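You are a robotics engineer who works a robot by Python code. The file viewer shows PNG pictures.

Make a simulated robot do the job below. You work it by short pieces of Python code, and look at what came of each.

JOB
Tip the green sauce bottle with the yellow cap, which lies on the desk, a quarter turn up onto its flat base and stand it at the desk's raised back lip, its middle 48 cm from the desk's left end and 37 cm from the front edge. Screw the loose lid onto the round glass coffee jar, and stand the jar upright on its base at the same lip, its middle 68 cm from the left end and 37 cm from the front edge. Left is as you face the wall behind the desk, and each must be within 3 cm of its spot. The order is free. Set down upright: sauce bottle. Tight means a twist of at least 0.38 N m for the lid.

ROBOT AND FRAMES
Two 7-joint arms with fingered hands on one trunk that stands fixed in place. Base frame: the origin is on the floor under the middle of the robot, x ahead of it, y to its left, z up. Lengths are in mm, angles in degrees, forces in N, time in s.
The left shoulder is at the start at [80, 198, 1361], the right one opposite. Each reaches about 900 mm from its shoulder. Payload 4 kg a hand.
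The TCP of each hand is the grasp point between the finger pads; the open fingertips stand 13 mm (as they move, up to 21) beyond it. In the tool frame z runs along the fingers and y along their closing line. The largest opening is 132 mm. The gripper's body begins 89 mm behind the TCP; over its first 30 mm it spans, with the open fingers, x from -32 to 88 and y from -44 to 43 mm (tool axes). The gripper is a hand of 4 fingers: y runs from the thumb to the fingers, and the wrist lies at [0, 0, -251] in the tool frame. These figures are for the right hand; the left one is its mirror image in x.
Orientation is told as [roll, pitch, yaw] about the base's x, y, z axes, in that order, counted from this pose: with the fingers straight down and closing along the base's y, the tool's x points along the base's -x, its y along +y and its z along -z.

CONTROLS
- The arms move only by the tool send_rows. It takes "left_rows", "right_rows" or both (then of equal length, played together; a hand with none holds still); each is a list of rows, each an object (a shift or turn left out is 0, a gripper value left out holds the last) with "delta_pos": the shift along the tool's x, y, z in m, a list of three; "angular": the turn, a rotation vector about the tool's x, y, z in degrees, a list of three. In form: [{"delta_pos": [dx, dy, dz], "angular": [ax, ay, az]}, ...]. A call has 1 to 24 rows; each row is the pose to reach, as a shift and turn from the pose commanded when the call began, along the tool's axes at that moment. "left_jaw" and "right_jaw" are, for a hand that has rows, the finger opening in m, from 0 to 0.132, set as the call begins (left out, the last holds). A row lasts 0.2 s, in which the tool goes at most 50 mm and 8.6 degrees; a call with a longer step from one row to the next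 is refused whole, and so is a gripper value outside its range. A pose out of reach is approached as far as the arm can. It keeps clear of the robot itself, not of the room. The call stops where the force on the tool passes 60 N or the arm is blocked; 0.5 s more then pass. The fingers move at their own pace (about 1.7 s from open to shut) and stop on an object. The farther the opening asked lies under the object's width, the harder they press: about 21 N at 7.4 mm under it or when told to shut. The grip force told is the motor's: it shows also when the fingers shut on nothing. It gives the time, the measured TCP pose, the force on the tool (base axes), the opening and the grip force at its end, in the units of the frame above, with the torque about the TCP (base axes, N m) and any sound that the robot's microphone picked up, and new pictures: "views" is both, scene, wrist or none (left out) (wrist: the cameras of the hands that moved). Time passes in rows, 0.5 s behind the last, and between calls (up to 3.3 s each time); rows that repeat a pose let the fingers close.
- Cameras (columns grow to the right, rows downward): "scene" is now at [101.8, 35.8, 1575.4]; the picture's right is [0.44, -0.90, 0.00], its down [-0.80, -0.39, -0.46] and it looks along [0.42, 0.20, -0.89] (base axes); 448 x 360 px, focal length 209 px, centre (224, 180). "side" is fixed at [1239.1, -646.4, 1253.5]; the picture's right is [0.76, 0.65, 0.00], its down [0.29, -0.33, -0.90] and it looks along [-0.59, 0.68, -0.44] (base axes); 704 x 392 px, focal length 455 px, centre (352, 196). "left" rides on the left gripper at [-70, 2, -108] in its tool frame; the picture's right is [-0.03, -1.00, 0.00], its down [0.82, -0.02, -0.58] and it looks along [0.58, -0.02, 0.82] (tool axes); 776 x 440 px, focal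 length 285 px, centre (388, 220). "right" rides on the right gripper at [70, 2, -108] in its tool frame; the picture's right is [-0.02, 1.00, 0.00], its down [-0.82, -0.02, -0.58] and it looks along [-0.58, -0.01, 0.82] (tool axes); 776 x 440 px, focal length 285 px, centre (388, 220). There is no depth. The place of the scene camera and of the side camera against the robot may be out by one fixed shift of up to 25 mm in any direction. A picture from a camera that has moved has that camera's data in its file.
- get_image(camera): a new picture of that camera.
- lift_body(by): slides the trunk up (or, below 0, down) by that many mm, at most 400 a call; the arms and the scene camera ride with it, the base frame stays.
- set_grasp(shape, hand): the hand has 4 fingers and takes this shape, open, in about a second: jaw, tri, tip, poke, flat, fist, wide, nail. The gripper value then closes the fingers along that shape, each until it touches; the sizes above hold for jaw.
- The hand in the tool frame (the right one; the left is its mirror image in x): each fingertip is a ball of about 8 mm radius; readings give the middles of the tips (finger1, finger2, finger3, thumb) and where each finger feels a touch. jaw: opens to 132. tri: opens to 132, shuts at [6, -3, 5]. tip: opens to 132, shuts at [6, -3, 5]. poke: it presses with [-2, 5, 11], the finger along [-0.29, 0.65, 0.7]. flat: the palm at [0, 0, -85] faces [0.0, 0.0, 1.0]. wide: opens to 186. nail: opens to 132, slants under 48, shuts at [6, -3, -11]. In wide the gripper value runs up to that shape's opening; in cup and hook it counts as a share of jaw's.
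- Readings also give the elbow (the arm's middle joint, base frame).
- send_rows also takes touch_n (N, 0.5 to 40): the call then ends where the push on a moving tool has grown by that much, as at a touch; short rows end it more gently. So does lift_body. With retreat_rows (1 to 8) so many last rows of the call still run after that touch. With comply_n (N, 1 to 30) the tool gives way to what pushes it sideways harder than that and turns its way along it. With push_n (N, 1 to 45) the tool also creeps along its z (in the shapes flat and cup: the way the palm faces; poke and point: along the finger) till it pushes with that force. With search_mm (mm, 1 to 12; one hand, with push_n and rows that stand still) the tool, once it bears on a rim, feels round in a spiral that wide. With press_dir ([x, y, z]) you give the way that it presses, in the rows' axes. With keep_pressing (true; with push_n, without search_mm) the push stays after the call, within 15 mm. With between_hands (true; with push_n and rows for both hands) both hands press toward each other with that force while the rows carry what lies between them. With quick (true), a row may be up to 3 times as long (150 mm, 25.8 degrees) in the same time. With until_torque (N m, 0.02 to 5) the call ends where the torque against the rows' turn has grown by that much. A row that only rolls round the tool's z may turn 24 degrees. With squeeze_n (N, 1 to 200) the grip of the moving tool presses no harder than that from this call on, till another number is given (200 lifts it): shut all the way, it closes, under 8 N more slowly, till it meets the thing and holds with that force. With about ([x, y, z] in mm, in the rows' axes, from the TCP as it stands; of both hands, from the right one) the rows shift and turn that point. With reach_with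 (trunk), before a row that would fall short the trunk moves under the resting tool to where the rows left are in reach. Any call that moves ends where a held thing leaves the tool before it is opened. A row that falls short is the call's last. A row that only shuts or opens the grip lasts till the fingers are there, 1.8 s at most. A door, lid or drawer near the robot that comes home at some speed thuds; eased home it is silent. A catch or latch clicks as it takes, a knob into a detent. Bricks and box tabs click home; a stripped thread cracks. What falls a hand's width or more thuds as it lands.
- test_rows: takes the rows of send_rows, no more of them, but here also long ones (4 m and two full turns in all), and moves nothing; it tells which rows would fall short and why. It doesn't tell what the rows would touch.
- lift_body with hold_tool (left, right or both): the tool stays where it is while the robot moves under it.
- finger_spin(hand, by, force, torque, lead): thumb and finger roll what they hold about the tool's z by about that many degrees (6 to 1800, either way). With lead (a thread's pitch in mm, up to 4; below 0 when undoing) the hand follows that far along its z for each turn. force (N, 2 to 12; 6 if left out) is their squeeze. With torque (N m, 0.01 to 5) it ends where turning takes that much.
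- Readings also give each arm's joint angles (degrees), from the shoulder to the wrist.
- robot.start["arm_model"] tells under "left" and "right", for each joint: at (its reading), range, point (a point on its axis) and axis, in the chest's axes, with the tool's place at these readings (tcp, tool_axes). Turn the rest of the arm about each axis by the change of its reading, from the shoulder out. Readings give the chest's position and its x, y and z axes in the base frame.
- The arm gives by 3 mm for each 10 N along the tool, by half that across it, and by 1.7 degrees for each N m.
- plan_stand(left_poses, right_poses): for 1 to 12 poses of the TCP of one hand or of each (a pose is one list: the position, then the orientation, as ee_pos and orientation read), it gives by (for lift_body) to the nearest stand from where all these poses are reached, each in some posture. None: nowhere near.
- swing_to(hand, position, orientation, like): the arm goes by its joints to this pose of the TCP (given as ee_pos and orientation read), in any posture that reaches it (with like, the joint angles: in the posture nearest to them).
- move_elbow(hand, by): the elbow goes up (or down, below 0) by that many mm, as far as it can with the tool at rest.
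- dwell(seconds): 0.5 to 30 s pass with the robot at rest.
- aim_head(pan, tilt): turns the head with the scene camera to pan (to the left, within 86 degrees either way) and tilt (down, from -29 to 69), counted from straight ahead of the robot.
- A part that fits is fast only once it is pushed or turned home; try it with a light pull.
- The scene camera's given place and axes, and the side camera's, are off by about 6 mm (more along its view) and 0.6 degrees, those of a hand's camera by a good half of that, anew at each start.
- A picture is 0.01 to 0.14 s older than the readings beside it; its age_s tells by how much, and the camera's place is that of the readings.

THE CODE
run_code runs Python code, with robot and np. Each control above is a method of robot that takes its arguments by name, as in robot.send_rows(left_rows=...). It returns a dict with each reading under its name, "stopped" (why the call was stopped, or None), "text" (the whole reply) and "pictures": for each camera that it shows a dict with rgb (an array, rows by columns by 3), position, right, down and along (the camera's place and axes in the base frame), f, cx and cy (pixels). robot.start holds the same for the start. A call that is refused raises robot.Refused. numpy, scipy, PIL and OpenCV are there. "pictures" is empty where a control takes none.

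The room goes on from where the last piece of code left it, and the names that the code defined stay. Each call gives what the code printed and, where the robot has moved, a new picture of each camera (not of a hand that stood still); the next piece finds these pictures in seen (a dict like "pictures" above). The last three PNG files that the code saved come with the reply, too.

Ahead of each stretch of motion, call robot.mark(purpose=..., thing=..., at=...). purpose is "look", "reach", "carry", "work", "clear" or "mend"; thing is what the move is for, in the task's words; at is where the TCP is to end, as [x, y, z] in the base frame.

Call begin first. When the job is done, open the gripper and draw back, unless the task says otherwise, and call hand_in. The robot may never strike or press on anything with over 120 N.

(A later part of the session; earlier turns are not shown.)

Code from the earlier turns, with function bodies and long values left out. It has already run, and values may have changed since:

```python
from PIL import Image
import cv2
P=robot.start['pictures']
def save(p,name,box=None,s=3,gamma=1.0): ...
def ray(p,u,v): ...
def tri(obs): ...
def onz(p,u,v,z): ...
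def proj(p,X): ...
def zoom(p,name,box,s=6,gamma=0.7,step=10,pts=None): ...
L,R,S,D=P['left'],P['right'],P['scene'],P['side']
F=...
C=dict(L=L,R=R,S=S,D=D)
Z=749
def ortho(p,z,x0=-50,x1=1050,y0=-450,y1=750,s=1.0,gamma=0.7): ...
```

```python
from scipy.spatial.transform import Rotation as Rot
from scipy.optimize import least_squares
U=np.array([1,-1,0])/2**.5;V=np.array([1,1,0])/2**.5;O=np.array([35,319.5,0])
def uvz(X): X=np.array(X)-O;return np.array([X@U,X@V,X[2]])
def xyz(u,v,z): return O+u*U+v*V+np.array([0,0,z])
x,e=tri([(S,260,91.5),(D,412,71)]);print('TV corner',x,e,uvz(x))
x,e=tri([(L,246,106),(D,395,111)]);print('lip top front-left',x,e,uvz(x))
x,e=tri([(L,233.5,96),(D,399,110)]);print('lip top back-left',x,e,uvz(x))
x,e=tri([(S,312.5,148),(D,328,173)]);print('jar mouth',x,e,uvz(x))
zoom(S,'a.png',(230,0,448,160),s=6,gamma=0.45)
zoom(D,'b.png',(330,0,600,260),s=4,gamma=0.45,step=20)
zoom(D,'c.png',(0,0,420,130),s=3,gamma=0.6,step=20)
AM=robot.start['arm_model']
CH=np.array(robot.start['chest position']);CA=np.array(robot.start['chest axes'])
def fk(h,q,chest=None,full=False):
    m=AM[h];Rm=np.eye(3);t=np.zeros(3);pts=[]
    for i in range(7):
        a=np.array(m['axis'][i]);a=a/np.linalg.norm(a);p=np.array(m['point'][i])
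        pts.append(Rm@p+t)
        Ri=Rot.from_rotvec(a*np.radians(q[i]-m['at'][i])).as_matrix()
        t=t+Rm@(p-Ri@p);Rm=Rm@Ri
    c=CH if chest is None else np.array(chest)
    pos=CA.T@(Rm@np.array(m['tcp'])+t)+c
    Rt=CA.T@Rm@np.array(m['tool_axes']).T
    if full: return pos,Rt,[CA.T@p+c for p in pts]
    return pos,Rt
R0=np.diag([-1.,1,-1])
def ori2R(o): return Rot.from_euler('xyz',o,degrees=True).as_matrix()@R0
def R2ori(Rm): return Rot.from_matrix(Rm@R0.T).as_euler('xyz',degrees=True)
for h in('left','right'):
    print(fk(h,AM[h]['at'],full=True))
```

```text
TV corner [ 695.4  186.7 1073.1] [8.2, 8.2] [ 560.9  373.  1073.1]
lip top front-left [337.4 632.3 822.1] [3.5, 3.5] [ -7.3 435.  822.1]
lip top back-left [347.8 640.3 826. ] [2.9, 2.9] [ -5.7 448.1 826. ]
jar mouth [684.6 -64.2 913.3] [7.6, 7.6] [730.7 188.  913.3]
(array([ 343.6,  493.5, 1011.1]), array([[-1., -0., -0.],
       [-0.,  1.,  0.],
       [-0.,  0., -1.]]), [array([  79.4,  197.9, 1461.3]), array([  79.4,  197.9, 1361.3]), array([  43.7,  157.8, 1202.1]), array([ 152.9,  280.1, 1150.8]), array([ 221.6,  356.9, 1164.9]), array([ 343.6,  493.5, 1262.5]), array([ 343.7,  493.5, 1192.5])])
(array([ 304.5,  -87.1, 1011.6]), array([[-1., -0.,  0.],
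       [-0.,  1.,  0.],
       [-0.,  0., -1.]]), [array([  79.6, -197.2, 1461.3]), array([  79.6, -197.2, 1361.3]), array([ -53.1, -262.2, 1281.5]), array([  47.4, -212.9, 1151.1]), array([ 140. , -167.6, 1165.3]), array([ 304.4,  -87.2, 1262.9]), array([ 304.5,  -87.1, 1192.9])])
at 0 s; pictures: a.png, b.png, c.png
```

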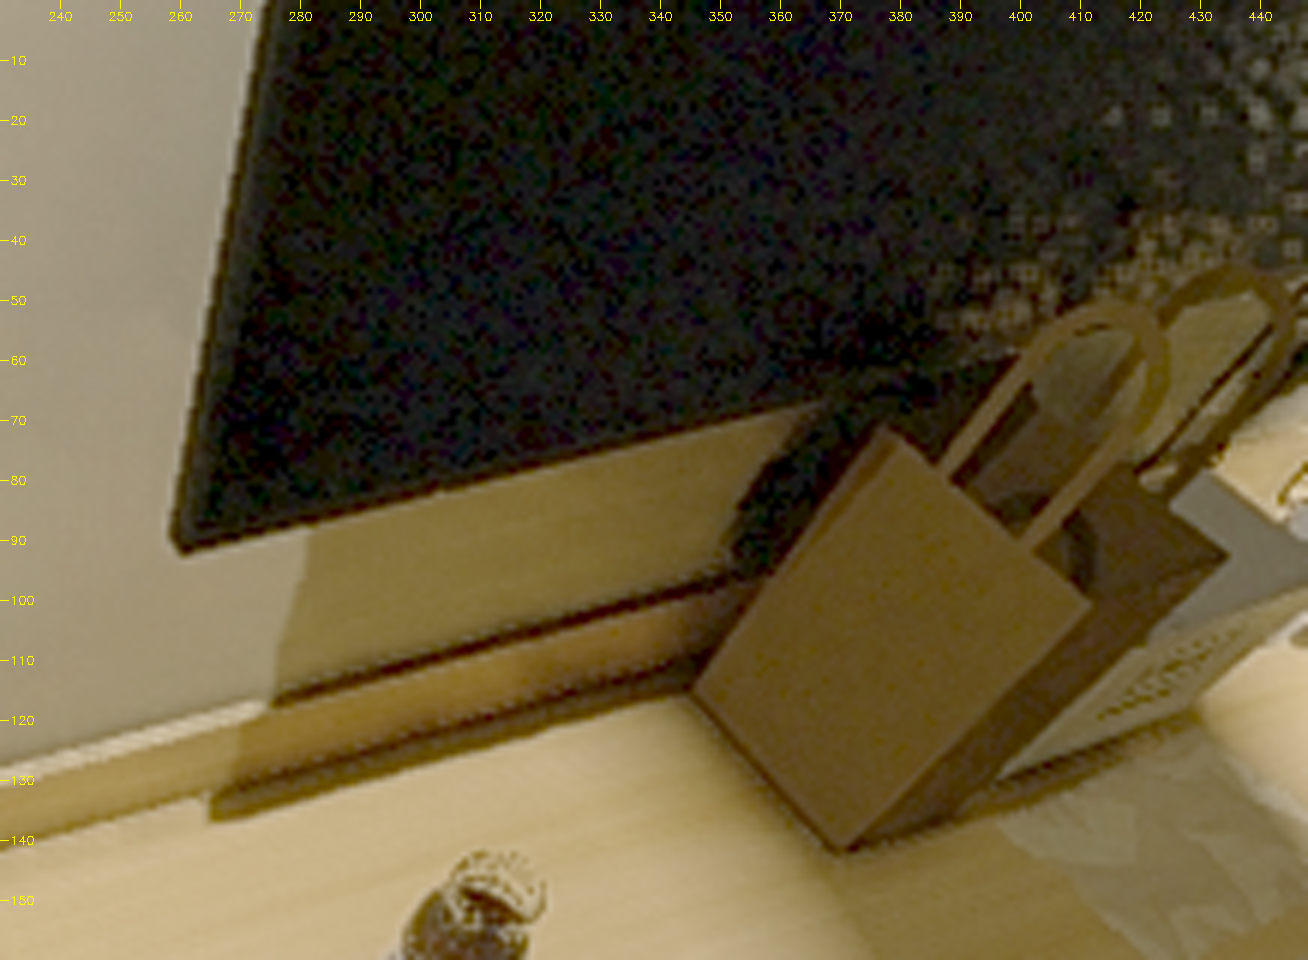

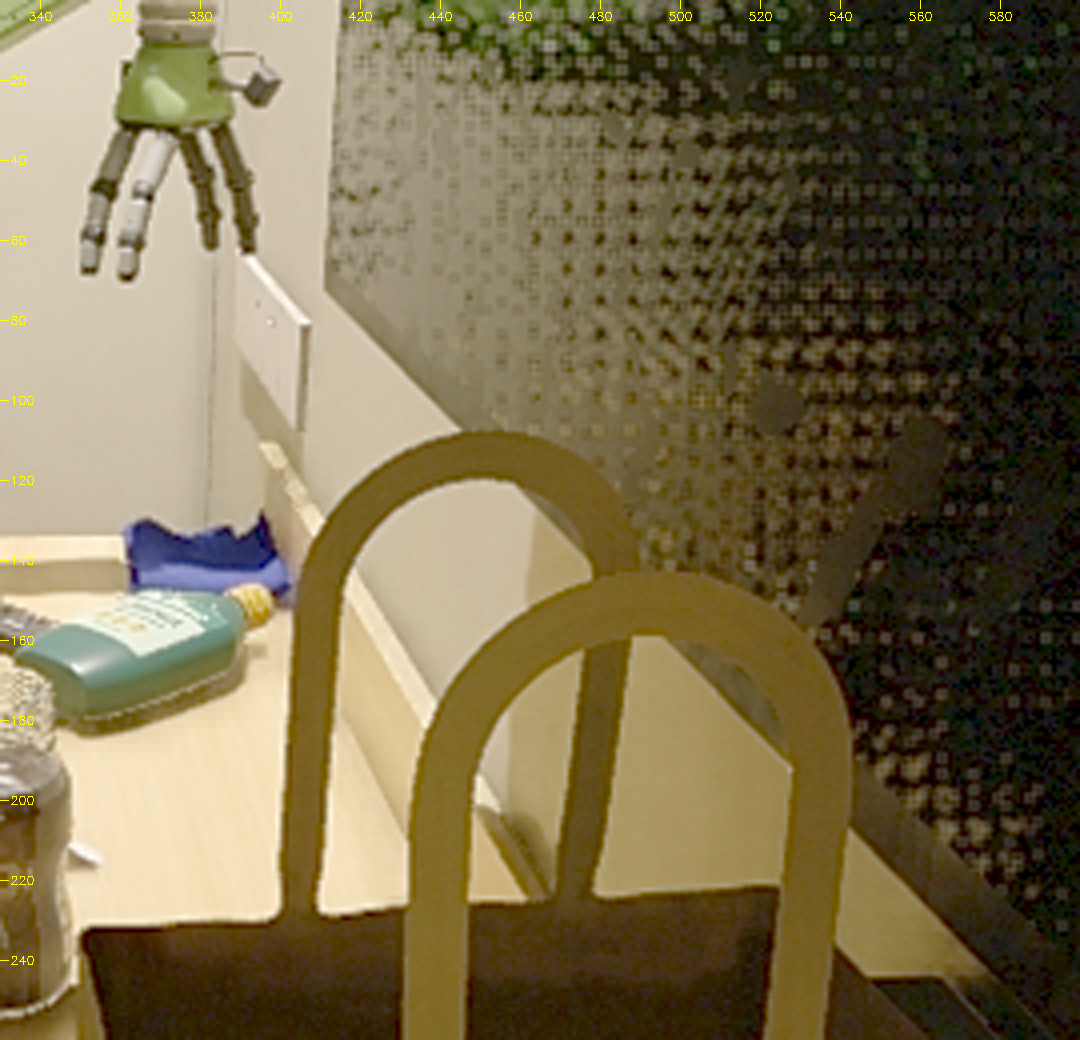

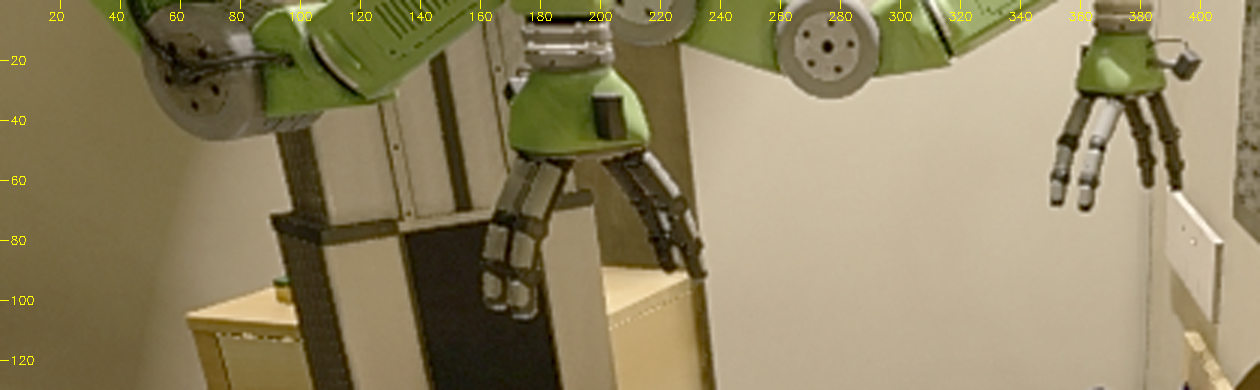

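```python
def chain(h,q,chest):
    m=AM[h];Rm=np.eye(3);t=np.zeros(3);pts=[];axs=[]
    for i in range(7):
        a=np.array(m['axis'][i]);a=a/np.linalg.norm(a);p=np.array(m['point'][i])
        pts.append(Rm@p+t+chest);axs.append(Rm@a)
        th=np.radians(q[i]-m['at'][i]);K=np.array([[0,-a[2],a[1]],[a[2],0,-a[0]],[-a[1],a[0],0]])
        Ri=np.eye(3)+np.sin(th)*K+(1-np.cos(th))*K@K
        t=t+Rm@(p-Ri@p);Rm=Rm@Ri
    return Rm@np.array(m['tcp'])+t+chest,Rm@np.array(m['tool_axes']).T,np.array(pts),np.array(axs)
def ik(h,pos,Rt,q0,dz=0,it=60,wc=0.05):
    chest=CH+[0,0,dz];q=np.array(q0,float);rg=np.array(AM[h]['range']);mid=rg.mean(1);hw=(rg[:,1]-rg[:,0])/2
    for k in range(it):
        p,Rm,pts,axs=chain(h,q,chest)
        e=np.r_[(pos-p),200*Rot.from_matrix(Rt@Rm.T).as_rotvec()]
        J=np.r_[np.cross(axs,p-pts).T,200*axs.T]*np.pi/180
        Jp=J.T@np.linalg.inv(J@J.T+0.02*np.eye(6))
        s=(q-mid)/hw
        g=-wc*hw*s**5*(k<it-10)
        dq=Jp@e+(np.eye(7)-np.linalg.pinv(J)@J)@g
        dq*=min(1,8/max(1e-9,abs(dq).max()))
        q=np.clip(q+dq,rg[:,0],rg[:,1])
    p,Rm,pts,axs=chain(h,q,chest)
    return q,np.linalg.norm(pos-p),np.degrees(np.linalg.norm(Rot.from_matrix(Rt@Rm.T).as_rotvec())),pts
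rng=np.random.default_rng(0)
def allik(h,pos,o,dz=0,n=16):
    rg=np.array(AM[h]['range']);out=[]
    for i in range(n):
        q,e,a,pts=ik(h,np.array(pos,float),ori2R(o) if np.shape(o)==(3,) else o,rg[:,0]+rng.random(7)*(rg[:,1]-rg[:,0]),dz,it=90)
        if e<1.5 and a<0.7 and not any(abs(q-w[0]).max()<25 for w in out): out.append((q,pts))
    for q,pts in out: print('    ',q.round(),'elbow',pts[3].round(),'wrist',pts[5].round())
for dz in(0,-150):
  for h in('left','right'):
    for name,pos,o in[('grasp+90',(500,310,778),(0,0,90)),('grasp-90',(500,310,778),(0,0,-90)),
        ('place camup',(636,242,860),(0,-90,20)),('place camdown',(636,242,860),(0,90,200))]:
        print(dz,h,name);allik(h,pos,o,dz)
```

```text
0 left grasp+90
     [  15.    2.   32.   54.   34. -107. -161.] elbow [ 206.  232. 1075.] wrist [ 500.  310. 1029.]
     [ 15.  12.   8.  72. 143. 113. -52.] elbow [ 204.  231. 1053.] wrist [ 500.  310. 1029.]
0 left grasp-90
     [  15.   11.   10.   71.   37. -113.   22.] elbow [ 204.  231. 1054.] wrist [ 500.  310. 1029.]
     [ 15.  -4.  55.  30.  29. -97.  14.] elbow [ 215.  234. 1115.] wrist [ 500.  310. 1029.]
0 left place camup
     [-8. -5. 27. 36. 32. 48. 41.] elbow [ 162.  187. 1052.] wrist [400. 156. 860.]
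     [-8.  6. -2. 59. 38. 44. 36.] elbow [ 146.  189. 1030.] wrist [400. 156. 860.]
     [  -8.    7.   -4.   60. -119.  -44. -121.] elbow [ 146.  189. 1029.] wrist [400. 156. 860.]
0 left place camdown
     [  -8.    6.   -1.   58. -120.  -44.   59.] elbow [ 146.  189. 1030.] wrist [400. 156. 860.]
     [  -8.    3.    5.   54.   37.   44. -143.] elbow [ 148.  189. 1033.] wrist [400. 156. 860.]
     [  -8.   -7.   38.   22.   28.   52. -136.] elbow [ 177.  185. 1070.] wrist [400. 156. 860.]
0 right grasp+90
0 right grasp-90
0 right place camup
0 right place camdown
-150 left grasp+90
     [ 15. -13.  75.  40. 135. 128. -60.] elbow [ 204.  231. 1002.] wrist [ 500.  310. 1029.]
-150 left grasp-90
     [  15.  -10.   68.   47.   49. -132.   34.] elbow [206. 232. 986.] wrist [ 500.  310. 1029.]
-150 left place camup
     [ -7. -13.  18.  86.  86.  32. -13.] elbow [ 96. 196. 884.] wrist [400. 156. 860.]
     [ -7. -35.  72.  41.  59.  35.  17.] elbow [112. 194. 961.] wrist [400. 156. 860.]
     [ -7.   3. -13. 104.  90.  32. -18.] elbow [ 95. 196. 872.] wrist [400. 156. 860.]
     [  -7.  -38.   83.   27. -110.  -37. -136.] elbow [122. 192. 986.] wrist [400. 156. 860.]
     [ -7. -25.  45.  67.  75.  32.  -1.] elbow [100. 195. 914.] wrist [400. 156. 860.]
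-150 left place camdown
     [ -8.  -4.   1.  97. -74. -32.  -1.] elbow [ 96. 196. 874.] wrist [400. 156. 860.]
     [ -7.  -0.  -6. 101.  90.  32. 162.] elbow [ 95. 196. 873.] wrist [400. 156. 860.]
     [  -8.  -38.   89.   19.   46.   39. -151.] elbow [ 129.  191. 1001.] wrist [400. 156. 860.]
     [ -8. -20.  33.  76. -83. -32.   9.] elbow [ 98. 196. 899.] wrist [400. 156. 860.]
-150 right grasp+90
-150 right grasp-90
-150 right place camup
     [-48.  26.  -1.  60. -91. -33.  19.] elbow [198. -67. 923.] wrist [400. 156. 860.]
     [ -48.   14.   29.   36. -100.  -34.   30.] elbow [203. -61. 951.] wrist [400. 156. 860.]
     [ -48.   13.   49.    8.   46.   39. -152.] elbow [ 216.  -47. 1000.] wrist [400. 156. 860.]
-150 right place camdown
     [-48.  25.   0.  59.  72.  33.   3.] elbow [198. -67. 923.] wrist [400. 156. 860.]
     [ -48.   12.   44.   16. -110.  -38. -136.] elbow [212. -52. 986.] wrist [400. 156. 860.]
     [ -48.   29.   -8.   64.  -90.  -33. -162.] elbow [198. -67. 921.] wrist [400. 156. 860.]
at 0 s; pictures: none, as the robot has not moved
```

```python
F={'power':dict(L=(579,40),R=(681.2,162.5),S=(199.7,186.8)),
'orange':dict(L=(612.5,164),R=(656,44),S=(206,225.5)),
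'disp':dict(L=(687.5,124),R=(575.2,97.7),S=(227,221),D=(281.7,165.3)),
'd1':dict(L=(706.5,105.5),R=(561.5,118.5)),'d2':dict(L=(705,130),R=(555.7,94.5)),'d3':dict(L=(668.5,143),R=(590.3,76.8)),'d4':dict(L=(669.5,119.5),R=(594.3,102.3)),
'ok':dict(L=(563.5,99.5),R=(703,116.7),S=(194.3,198.7)),
'corner':dict(L=(478,273.5),D=(270,135.2)),
'lid':dict(R=(358.3,269.5),D=(266.7,234.7),S=(313.5,192)),
'cap':dict(R=(731,223.5),S=(188.5,159),D=(393,151)),
'mouth':dict(S=(312.5,148),D=(328,173)),
'tv':dict(S=(260,91.5),D=(412,71))}
front=dict(L=[(478,273.5),(610,198),(776,104)],R=[(594.5,0),(500,88),(320,253.5),(356,220)],D=[(270,135.2),(230,277)],S=[(193.5,252.5),(268,225.5)])
leftE=dict(L=[(478,273.5),(275,90),(377,181.5)],D=[(270,135.2),(361,134)])
flat=[dict(L=(637,49),R=(613.5,152.5),S=(215.3,197.3))]
def adj(p,d):
    Rm=Rot.from_rotvec(np.radians(d[3:6])).as_matrix();q=dict(p)
    q['position']=p['position']+d[:3]
    for k in('right','down','along'): q[k]=Rm@p[k]
    return q
names=list(F);X0=np.array([tri([(C[c],*uv) for c,uv in F[k].items()])[0] for k in names])
sig=dict(L=(3,.35),R=(3,.35),S=(8,.6),D=(8,.6))
def res(x):
    cs={c:adj(C[c],x[6*i:6*i+6]) for i,c in enumerate('LRSD')};r=[]
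    for i,c in enumerate('LRSD'): r+=list(x[6*i:6*i+3]/sig[c][0])+list(x[6*i+3:6*i+6]/sig[c][1])
    z,ang,d0,l0=x[24:28];X=x[28:].reshape(-1,3)
    for k,Xk in zip(names,X):
        for c,uv in F[k].items(): r+=list((proj(cs[c],Xk)-uv)/(1.2 if k in('cap','mouth','tv') else 0.5))
    v=np.array([np.cos(ang),np.sin(ang),0]);u=np.array([v[1],-v[0],0])
    for c,pts in front.items():
        for uv in pts: r.append((onz(cs[c],*uv,z)@v-d0)/1.5)
    for c,pts in leftE.items():
        for uv in pts: r.append((onz(cs[c],*uv,z)@u-l0)/2.5)
    r.append((X[names.index('corner')][2]-z)/1)
    return np.array(r)
sol=least_squares(res,np.r_[np.zeros(24),749,np.pi/4,250,-200,X0.ravel()])
x=sol.x;print(sol.cost,x[:24].reshape(4,6),x[24],np.degrees(x[25]),x[26:28])
for k,Xk in zip(names,x[28:].reshape(-1,3)): print(k,Xk)
CS={c:adj(C[c],x[6*i:6*i+6]) for i,c in enumerate('LRSD')}
V=np.array([np.cos(x[25]),np.sin(x[25]),0]);U=np.array([V[1],-V[0],0]);O=V*x[26]+U*x[27];print(O,xyz(480,370,0),xyz(680,370,0))
ims=[ortho(CS[c],778,380,580,170,470,s=2.5) for c in 'SR']
Image.fromarray(np.vstack(ims)).save('a.png')
for c,uv in[('R',(653,166.5)),('R',(683,167.5)),('L',(569,28)),('L',(612,33))]: print('remote end',onz(CS[c],*uv,768))
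```

```text
8.550294914852813 [[-0.4 -0.1 -1.   0.2  0.2 -0.1]
 [ 0.  -0.6  1.4  0.   0.1  0. ]
 [-1.5  1.7 -5.1  0.1  0.3 -0.5]
 [ 4.1  3.1  2.2  0.4 -0.4  0.1]] 746.711790492508 45.04898959137602 [ 250.6 -204.4]
power [399.8 298.4 769.1]
orange [264.  196.9 768.3]
disp [316.3 130.7 768.1]
d1 [338.9 122.5 768.1]
d2 [311.1 106.4 769.2]
d3 [293.6 139.9 767.9]
d4 [321.6 155.3 767.4]
ok [341.4 292.  768.5]
corner [ 33.2 321.7 746.8]
lid [ 583.6 -144.1  770.6]
cap [494.4 413.6 780.3]
mouth [681.  -60.7 910.4]
tv [ 694.6  187.  1071.9]
[ 32.4 321.8   0. ] [633.5 244.5   0. ] [775.1 103.2   0. ]
remote end [405.4 265.2 768. ]
remote end [407.9 306.1 768. ]
remote end [409.6 312.2 768. ]
remote end [406.4 266.5 768. ]
at 0 s; pictures: a.png
```

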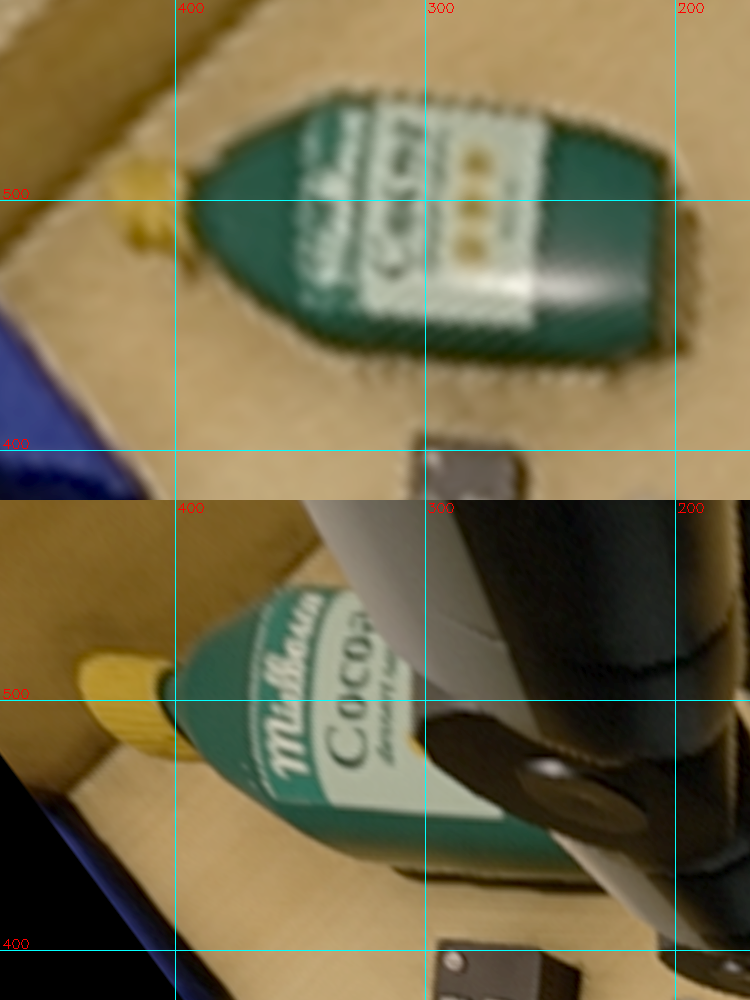

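```python
ZD=747.
def handpts(h,p,Rm,op=132):
    sx=-1 if h=='left' else 1
    y=op/2+16
    loc=np.array([[a,b,13] for a in(-27,27) for b in(-y,y)]+[[sx*92,b,c] for b in(-22,22) for c in(-95,-135)]+[[a,b,-90] for a in(-35,35) for b in (-46,46)])
    return p+loc@Rm.T
q0=np.array(AM['left']['at'])
tgt=np.array([470,345,975.])
q1,e,a,pts=ik('left',tgt,ori2R((0,0,85)),[22,-15,70,50,120,140,-65]);print(q1,e,a,pts[3],pts[5])
for s in np.linspace(0,1,11):
    q=q0+(q1-q0)*s;p,Rm,pts,_=chain('left',q,CH)
    hp=handpts('left',p,Rm)
    print(round(s,1),p,R2ori(Rm),'vmax',((hp-O)@V).max().round(),'wrist v',((pts[5]-O)@V).round())
print(robot.plan_stand(left_poses=[[486,297,778,0,0,85],[633,244,850,0,-90,45],[681,-61,815,0,-75,-5],[775,103,815,0,-75,20]],right_poses=[[583,-144,765,0,0,150],[681,-61,910,0,0,150],[681,-61,905,0,0,0]])['text'])
```

```text
[ 20.7 -18.5  85.3  40.6 128.1 137.2 -77.6] 2.0495186137532011e-13 2.3295420198309146e-14 [ 187.5  238.6 1169.2] [ 469.9  345.1 1226.4]
0.0 [ 344.1  493.6 1011.8] [ 0.1 -0.1 -0. ] vmax 422.0 wrist v 342.0
0.1 [ 357.9  482.  1008.3] [ -0.2   0.3 -27.7] vmax 430.0 wrist v 345.0
0.2 [ 371.5  469.8 1004.7] [ -0.7   0.3 -55.3] vmax 430.0 wrist v 347.0
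0.3 [ 385.   456.9 1001.1] [ -1.    0.  -82.9] vmax 426.0 wrist v 348.0
0.4 [398.2 443.4 997.4] [  -1.1   -0.4 -110.4] vmax 403.0 wrist v 348.0
0.5 [411.2 429.  993.8] [  -0.8   -0.9 -138. ] vmax 382.0 wrist v 347.0
0.6 [423.9 413.9 990.1] [  -0.4   -1.1 -165.5] vmax 407.0 wrist v 345.0
0.7 [436.2 398.  986.3] [  0.1  -1.  167.1] vmax 423.0 wrist v 342.0
0.8 [448.  381.2 982.6] [  0.4  -0.7 139.7] vmax 419.0 wrist v 337.0
0.9 [459.3 363.5 978.8] [  0.3  -0.3 112.3] vmax 417.0 wrist v 332.0
1.0 [470. 345. 975.] [-0.  0. 85.] vmax 410.0 wrist v 326.0
by: None
at 0 s; pictures: scene, side
```

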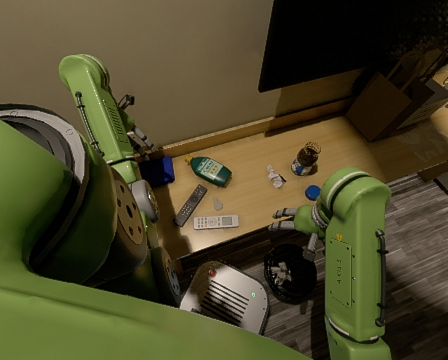

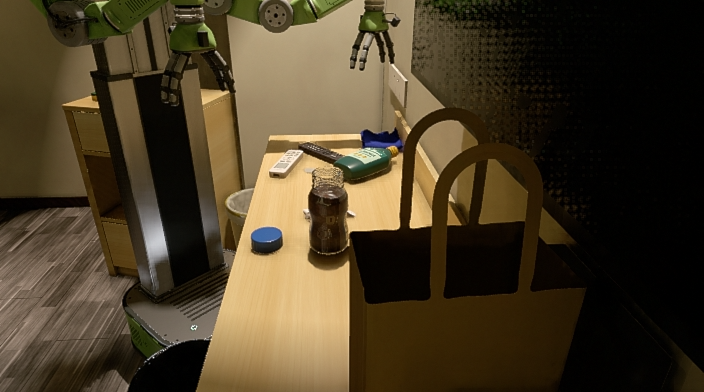

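```python
for p in [[486,297,778,0,0,85],[633,244,850,0,-90,45],[633,244,850,0,-90,20],[681,-61,815,0,-75,-5],[681,-61,815,0,-75,-20],[775,103,815,0,-75,20],[775,103,815,0,-75,0]]:
    print('L',p,robot.plan_stand(left_poses=[p])['text'])
for p in [[583,-144,765,0,0,150],[681,-61,910,0,0,150],[681,-61,905,0,0,0]]:
    print('R',p,robot.plan_stand(right_poses=[p])['text'])
print(robot.plan_stand(left_poses=[[486,297,778,0,0,85],[633,244,850,0,-90,45],[681,-61,815,0,-75,-5],[775,103,815,0,-75,20]])['text'])
print(robot.plan_stand(right_poses=[[583,-144,765,0,0,150],[681,-61,910,0,0,150],[681,-61,905,0,0,0]])['text'])
x,e=tri([(CS['L'],48,314),(CS['D'],389,64)]);print(x,e,uvz(x))
# socket plate: edges in left picture
zoom(L,'a.png',(0,0,330,340),s=3,step=20)
```

```text
L [486, 297, 778, 0, 0, 85] by: -100.0
L [633, 244, 850, 0, -90, 45] by: -200.0
L [633, 244, 850, 0, -90, 20] by: -100.0
L [681, -61, 815, 0, -75, -5] by: -200.0
L [681, -61, 815, 0, -75, -20] by: -200.0
L [775, 103, 815, 0, -75, 20] by: -400.0
L [775, 103, 815, 0, -75, 0] by: -300.0
R [583, -144, 765, 0, 0, 150] by: -300.0
R [681, -61, 910, 0, 0, 150] by: None
R [681, -61, 905, 0, 0, 0] by: None
by: -200.0
by: None
[164.4 827.6 942. ] [2.0, 2.0] [-264.   451.2  942. ]
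at 0 s; pictures: scene, side, a.png
```

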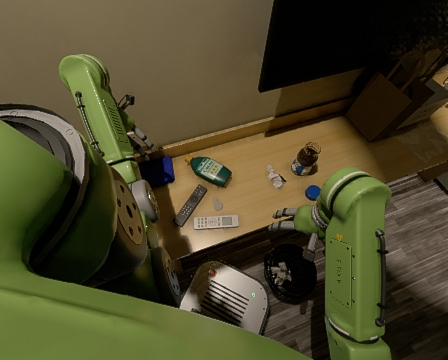

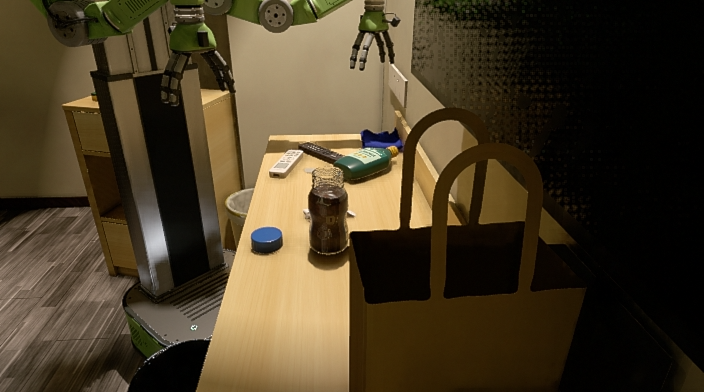

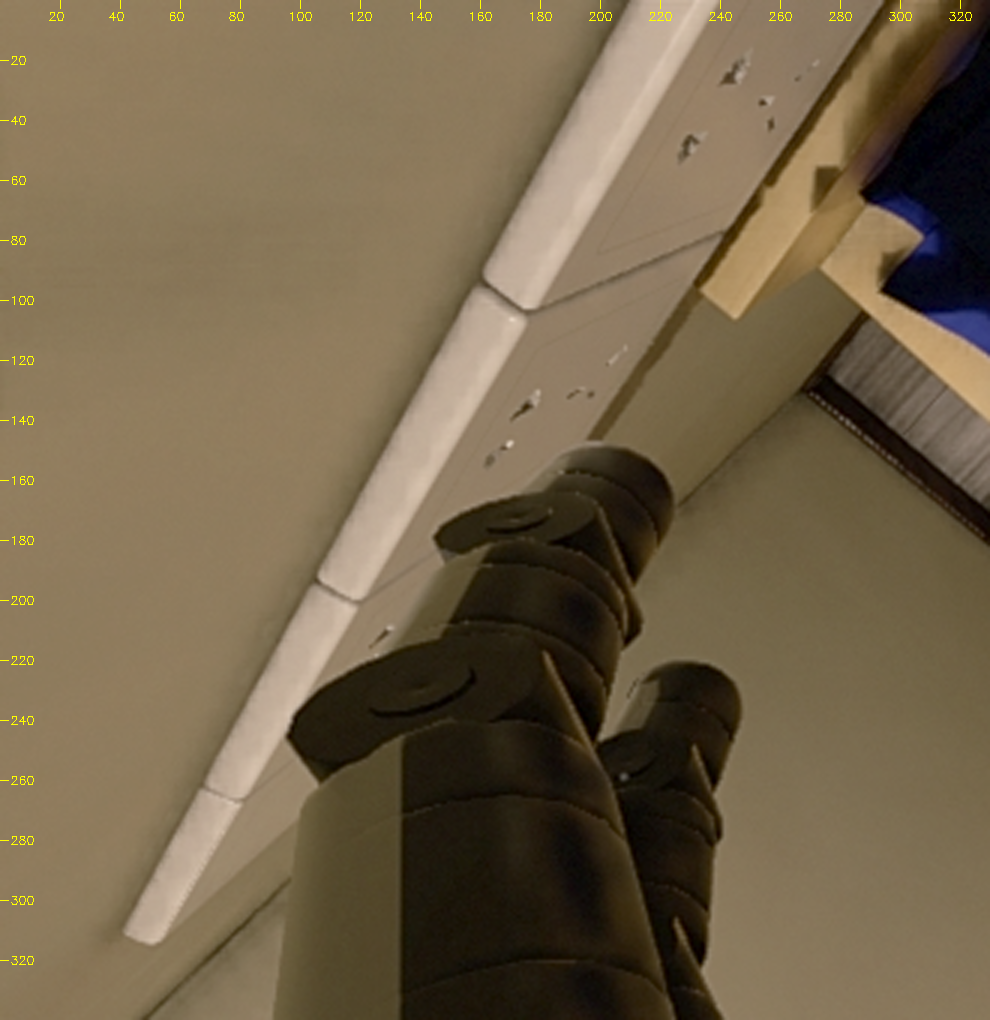

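```python
for dz in(-100,-200,-300):
    print('dz',dz)
    for h,pos,o in [('right',(681,-61,910),(0,0,150)),('right',(681,-61,950),(0,0,0)),('right',(583,-144,765),(0,0,150)),('left',(681,-61,815),(0,-75,-5)),('left',(775,103,815),(0,-75,15))]:
        q,e,a,pts=ik(h,np.array(pos,float),ori2R(o),[-12,20,20,40,130,130,-60] if h=='right' else [-20,0,20,60,90,40,0],dz,it=120)
        print(' ',h,pos,q.round(),round(e,1),round(a,1),pts[3].round(),np.linalg.norm(pts[5]-pts[1]).round())
best=0
for q3 in range(-26,40,2):
    for q4 in range(2,40,2):
        _,_,pts,_=chain('right',[0,0,q3,q4,0,0,0],CH);d=np.linalg.norm(pts[5]-pts[1])
        if d>best:best=d;bq=(q3,q4)
print(best,bq)
for p in [[660,-80,910,0,0,0],[640,-100,910,0,0,0],[620,-100,910,0,0,0],[600,-100,910,0,0,0]]:
    print('R',p,robot.plan_stand(right_poses=[p])['text'])
print(robot.plan_stand(right_poses=[[583,-144,765,0,0,150],[681,-61,910,0,0,0]])['text'])
```

```text
dz -100
  right (681, -61, 910) [-13.  57.  11.  33. 136. 125. -91.] 0.0 0.0 [ 382. -129. 1141.] 625.0
  right (681, -61, 950) [-13.  57.  19.  29. 132. 131.  55.] 0.0 0.0 [ 384. -128. 1162.] 620.0
  right (583, -144, 765) [ -6.  18.  29.  51. 139. 120. -95.] 0.0 0.0 [ 277. -176. 1013.] 562.0
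  left (681, -61, 815) [-34.   5.  31.  43.  92.  32. -11.] 0.0 0.0 [196. 121. 978.] 575.0
  left (775, 103, 815) [-19.  26.  11.  37.  83.  38.  -4.] 0.0 0.0 [272. 132. 998.] 619.0
dz -200
  right (681, -61, 910) [-13.  60.  29.  17. 130. 135. -98.] 0.0 0.0 [ 385. -128. 1110.] 617.0
  right (681, -61, 950) [-13.  64.  30.  14. 126. 139.  49.] 0.0 0.0 [ 388. -127. 1138.] 618.0
  right (583, -144, 765) [  -6.   10.   65.   28.  134.  128. -100.] 0.0 0.0 [ 279. -176.  986.] 527.0
  left (681, -61, 815) [-33.  -9.  58.  41. 110.  37. -36.] 0.0 0.0 [184. 129. 914.] 515.0
  left (775, 103, 815) [-19.  10.  42.  38. 104.  42. -31.] 0.0 0.0 [252. 139. 920.] 563.0
dz -300
  right (681, -61, 910) [ -13.   75.   28.    7.  124.  142. -103.] 0.0 0.0 [ 389. -127. 1091.] 625.0
  right (681, -61, 950) [-13.  84.  21.   6. 122. 145.  45.] 0.0 0.0 [ 391. -127. 1125.] 632.0
  right (583, -144, 765) [  -6.   15.   81.   14.  126.  140. -108.] 0.0 0.0 [ 285. -175.  951.] 508.0
  left (681, -61, 815) [-33. -11.  66.  50. 124.  49. -59.] 0.0 0.0 [186. 128. 831.] 468.0
  left (775, 103, 815) [-19.   6.  56.  41. 115.  51. -51.] 0.0 0.0 [252. 139. 847.] 520.0
646.8784415975887 (-12, 18)
R [660, -80, 910, 0, 0, 0] by: -200.0
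R [640, -100, 910, 0, 0, 0] by: -200.0
R [620, -100, 910, 0, 0, 0] by: -200.0
R [600, -100, 910, 0, 0, 0] by: -200.0
by: None
at 0 s; pictures: scene, side
```

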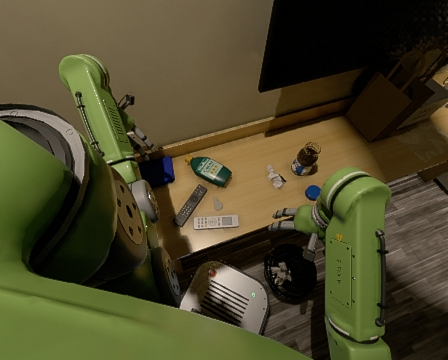

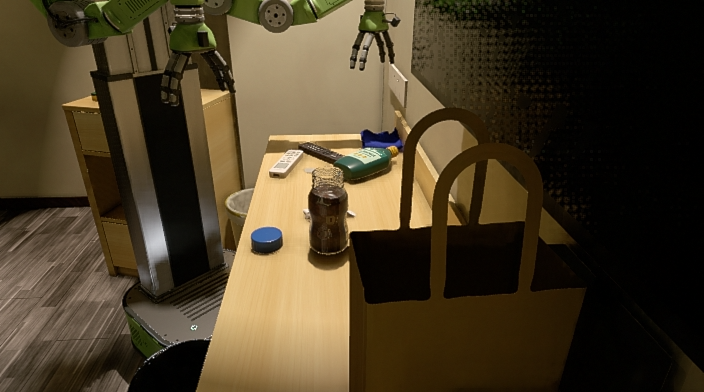

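```python
tgt=np.array([484,303,1000.])
q1,e,a,pts=ik('left',tgt,ori2R((0,0,85)),[22,-15,70,50,120,140,-65]);print(q1,e,a)
vm=[]
for s in np.linspace(0,1,21):
    p,Rm,pts,_=chain('left',q0+(q1-q0)*s,CH);vm.append(((handpts('left',p,Rm)-O)@V).max())
print(max(vm))
robot.mark(purpose='reach',thing='green sauce bottle',at=[486,297,778])
r=robot.swing_to(hand='left',position=tgt.tolist(),orientation=[0,0,85],like=q1.tolist())
print(r['text'])
```

```text
[ 14.6 -18.3  90.   37.8 125.2 141.1 -74.4] 5.684341886080802e-14 4.5144445046873186e-14
430.59567466496026
time_s: 5.1
left_ee_pos: [483.7, 302.9, 999.7]
left_orientation: [0.1, 0.2, 85.3]
left_ft_force: [-0.5, -0.6, 0.1]
left_wrist_torque: [0.04, -0.02, -0.02]
left_opening: 131.9
left_gripper_force: 0.1
left_shape: jaw
left_fingertips: [[-17.8, 73.9, 4.5], [18.1, 73.8, 4.9], [17.0, -73.8, 4.8], [-17.4, -73.4, 4.8]]
left_joint angles: [14.8, -18.5, 93.6, 35.5, 123.6, 143.6, -76.1]
left_elbow: [193.1, 228.2, 1178.6]
right_ee_pos: [305.3, -88.1, 1009.9]
right_orientation: [0.0, 0.1, 0.0]
right_ft_force: [-0.4, 0.1, -0.2]
right_wrist_torque: [0.0, -0.02, 0.0]
right_opening: 132.1
right_gripper_force: 0.1
right_shape: jaw
right_fingertips: [[17.8, 74.0, 4.8], [-17.9, 74.0, 6.2], [-17.7, -74.7, 5.1], [18.2, -74.0, 4.6]]
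right_joint angles: [-26.1, -65.2, 96.2, 87.3, 104.7, 165.0, 40.7]
right_elbow: [49.4, -211.9, 1151.8]
trunk travel left (down, up): [-770.0, 70.0]
chest position: [2.8, 0.1, 1344.8]
chest axes: [[1.0, 0.0, -0.0011], [0.0, 1.0, -0.0004], [0.0011, 0.0004, 1.0]]
head pan, tilt: [26.1, 62.3]
at 5 s; pictures: scene, left, side
```

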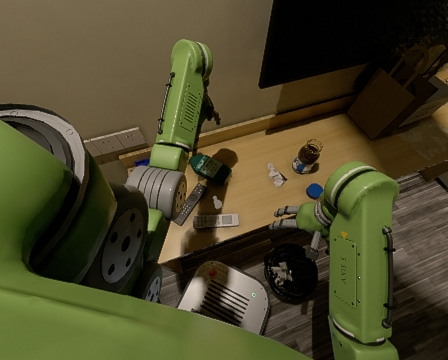

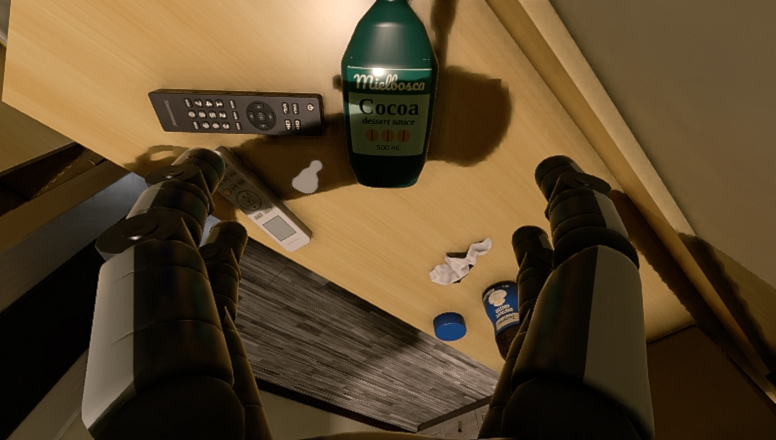

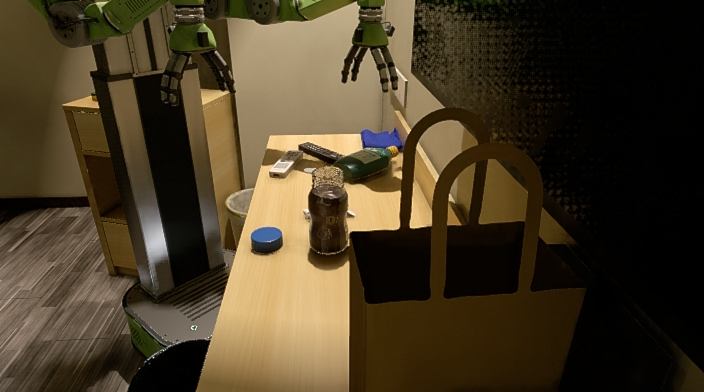

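```python
L1=seen['left'];S1=seen['scene'];D1=seen['side']
print({k:v for k,v in L1.items() if k!='rgb'})
im=ortho(L1,775,380,580,170,420,s=4,gamma=0.55);Image.fromarray(im).save('a.png')
zoom(L1,'b.png',(280,0,480,210),s=5,gamma=0.55)
zoom(L1,'c.png',(410,220,560,380),s=7,gamma=0.55)
```

```text
{'position': array([ 487.7,  373.8, 1107.5]), 'right': array([ 1. , -0.1, -0. ]), 'down': array([-0. , -0.8,  0.6]), 'along': array([-0. , -0.6, -0.8]), 'f': 285.1, 'cx': 388.0, 'cy': 220.0, 'age_s': 0.1}
at 5 s; pictures: a.png, b.png, c.png
```

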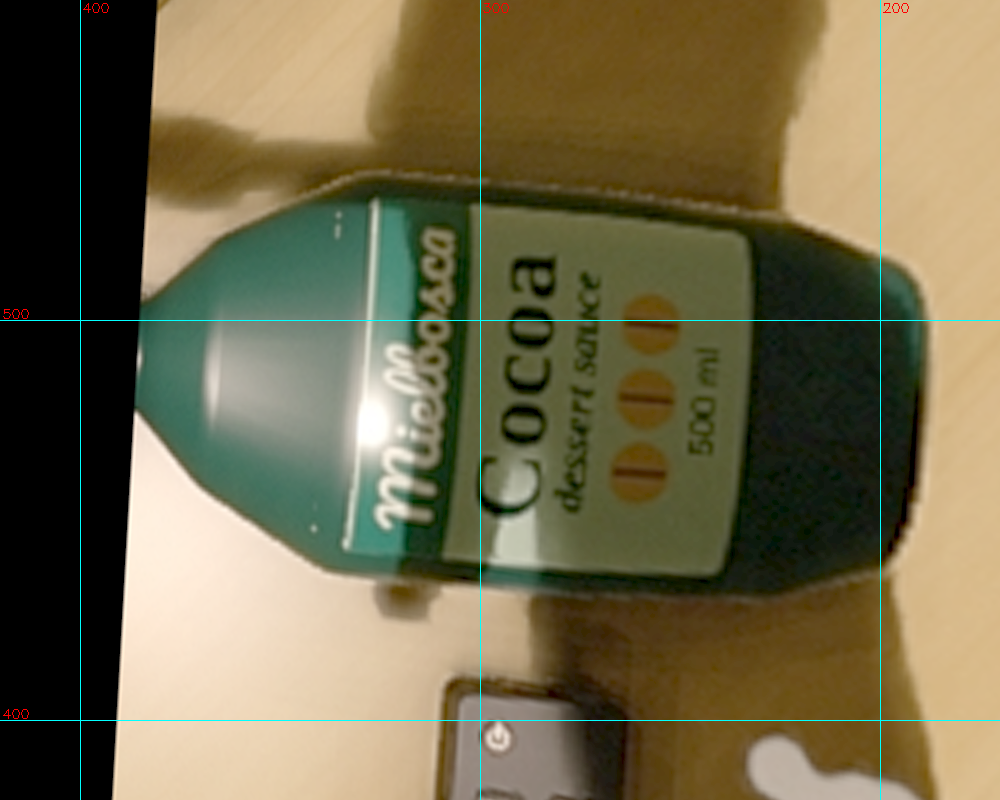

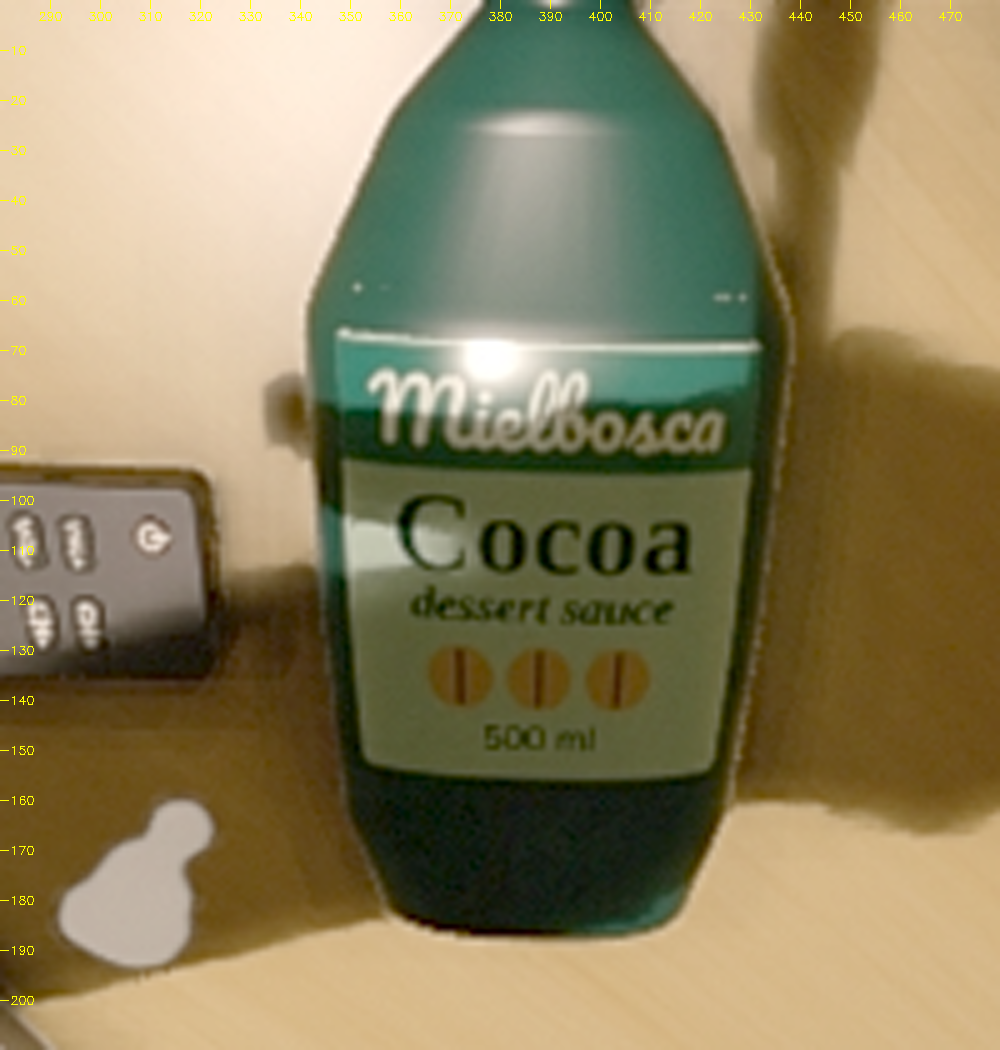

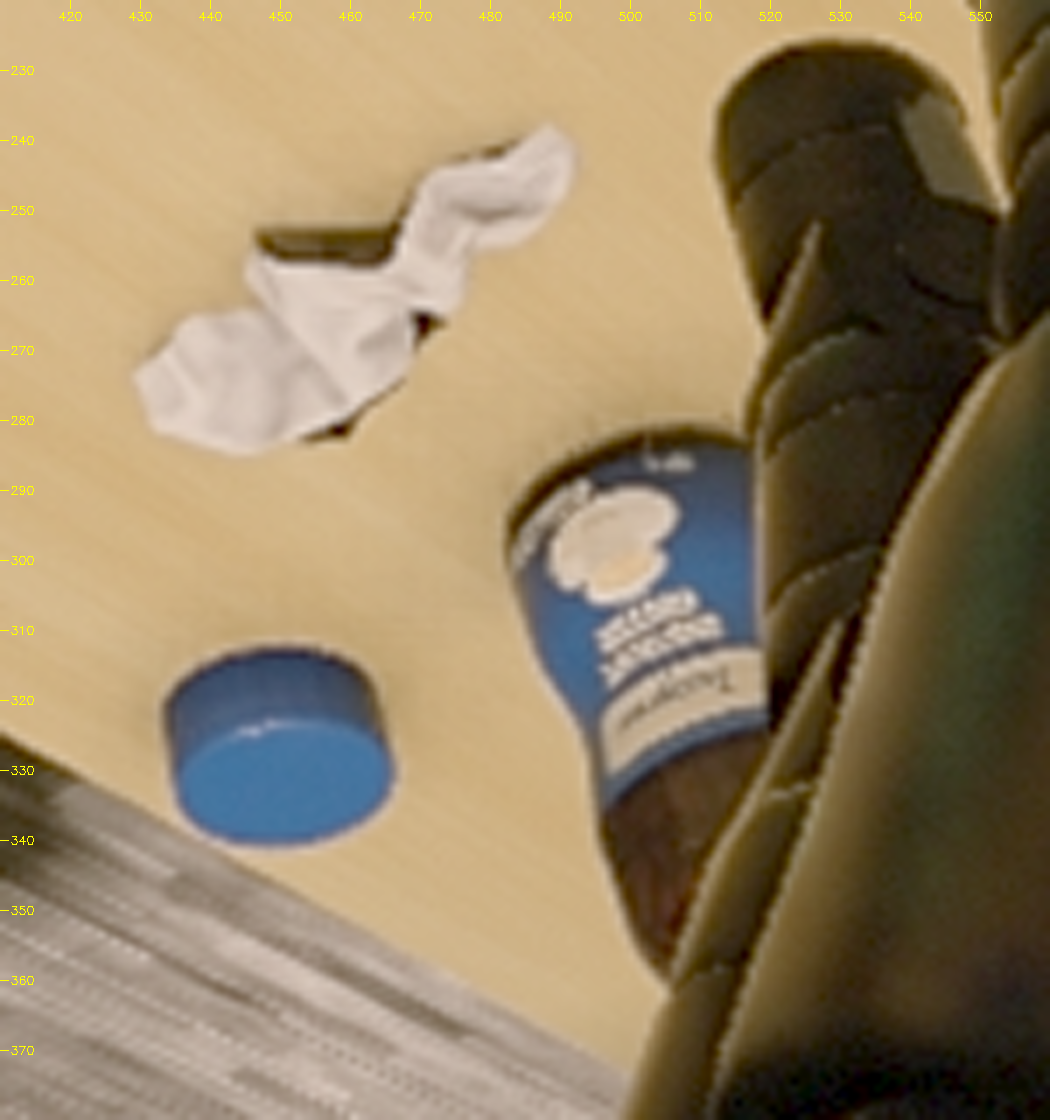

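```python
def pose(r,h): return np.array(r[h+'_ee_pos'],float),ori2R(r[h+'_orientation'])
p,Rm=pose(r,'left')
tips=np.array(r['left_fingertips'])
def circ(pic,c,rad,n=40):
    d=c-pic['position'];d/=np.linalg.norm(d);a=np.cross(d,[0.3,0.5,0.8]);a/=np.linalg.norm(a);b=np.cross(d,a)
    t=np.linspace(0,2*np.pi,n);return proj(pic,c+rad*(np.outer(np.cos(t),a)+np.outer(np.sin(t),b)))
pts=np.vstack([circ(L1,p+Rm@t,8) for t in tips])
zoom(L1,'a.png',(130,130,650,290),s=3,gamma=0.5,step=20,pts=pts)
print('dot',tri([(L1,387.7,135.7),(CS['S'],213.8,169.3)]),tri([(L1,387.7,135.7),(CS['D'],360,155.5)]))
print('labelcorner',tri([(L1,352.5,152.5),(CS['S'],214.5,180)]),tri([(L1,423,154),(CS['D'],364.5,164)]))
print('lid',tri([(L1,450.5,332),(CS['R'],358.3,269.5),(CS['D'],266.7,234.7)]))
print('power',tri([(L1,310.5,107.5),(CS['R'],681.2,162.5),(CS['L'],579,40)]))
for uv in[(350,175),(334,164),(352,179)]: print(onz(CS['D'],*uv,775))
zoom(D1,'b.png',(320,130,410,195),s=12,gamma=0.6)
zoom(D,'c.png',(320,130,410,195),s=12,gamma=0.6)
```

```text
dot (array([481.3, 271.2, 811.3]), [0.4, 0.4]) (array([482.8, 270. , 802.5]), [2.5, 2.5])
labelcorner (array([441. , 249.4, 800.4]), [1.7, 1.7]) (array([521.7, 243.5, 795.3]), [2.0, 2.0])
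lid (array([ 583.3, -145.1,  772.2]), [2.1, 1.3, 1.4])
power (array([397.9, 296.7, 771. ]), [3.6, 1.3, 3.0])
[513.3 197.  775. ]
[428.7 225.4 775. ]
[534.4 180.7 775. ]
at 5 s; pictures: a.png, b.png, c.png
```

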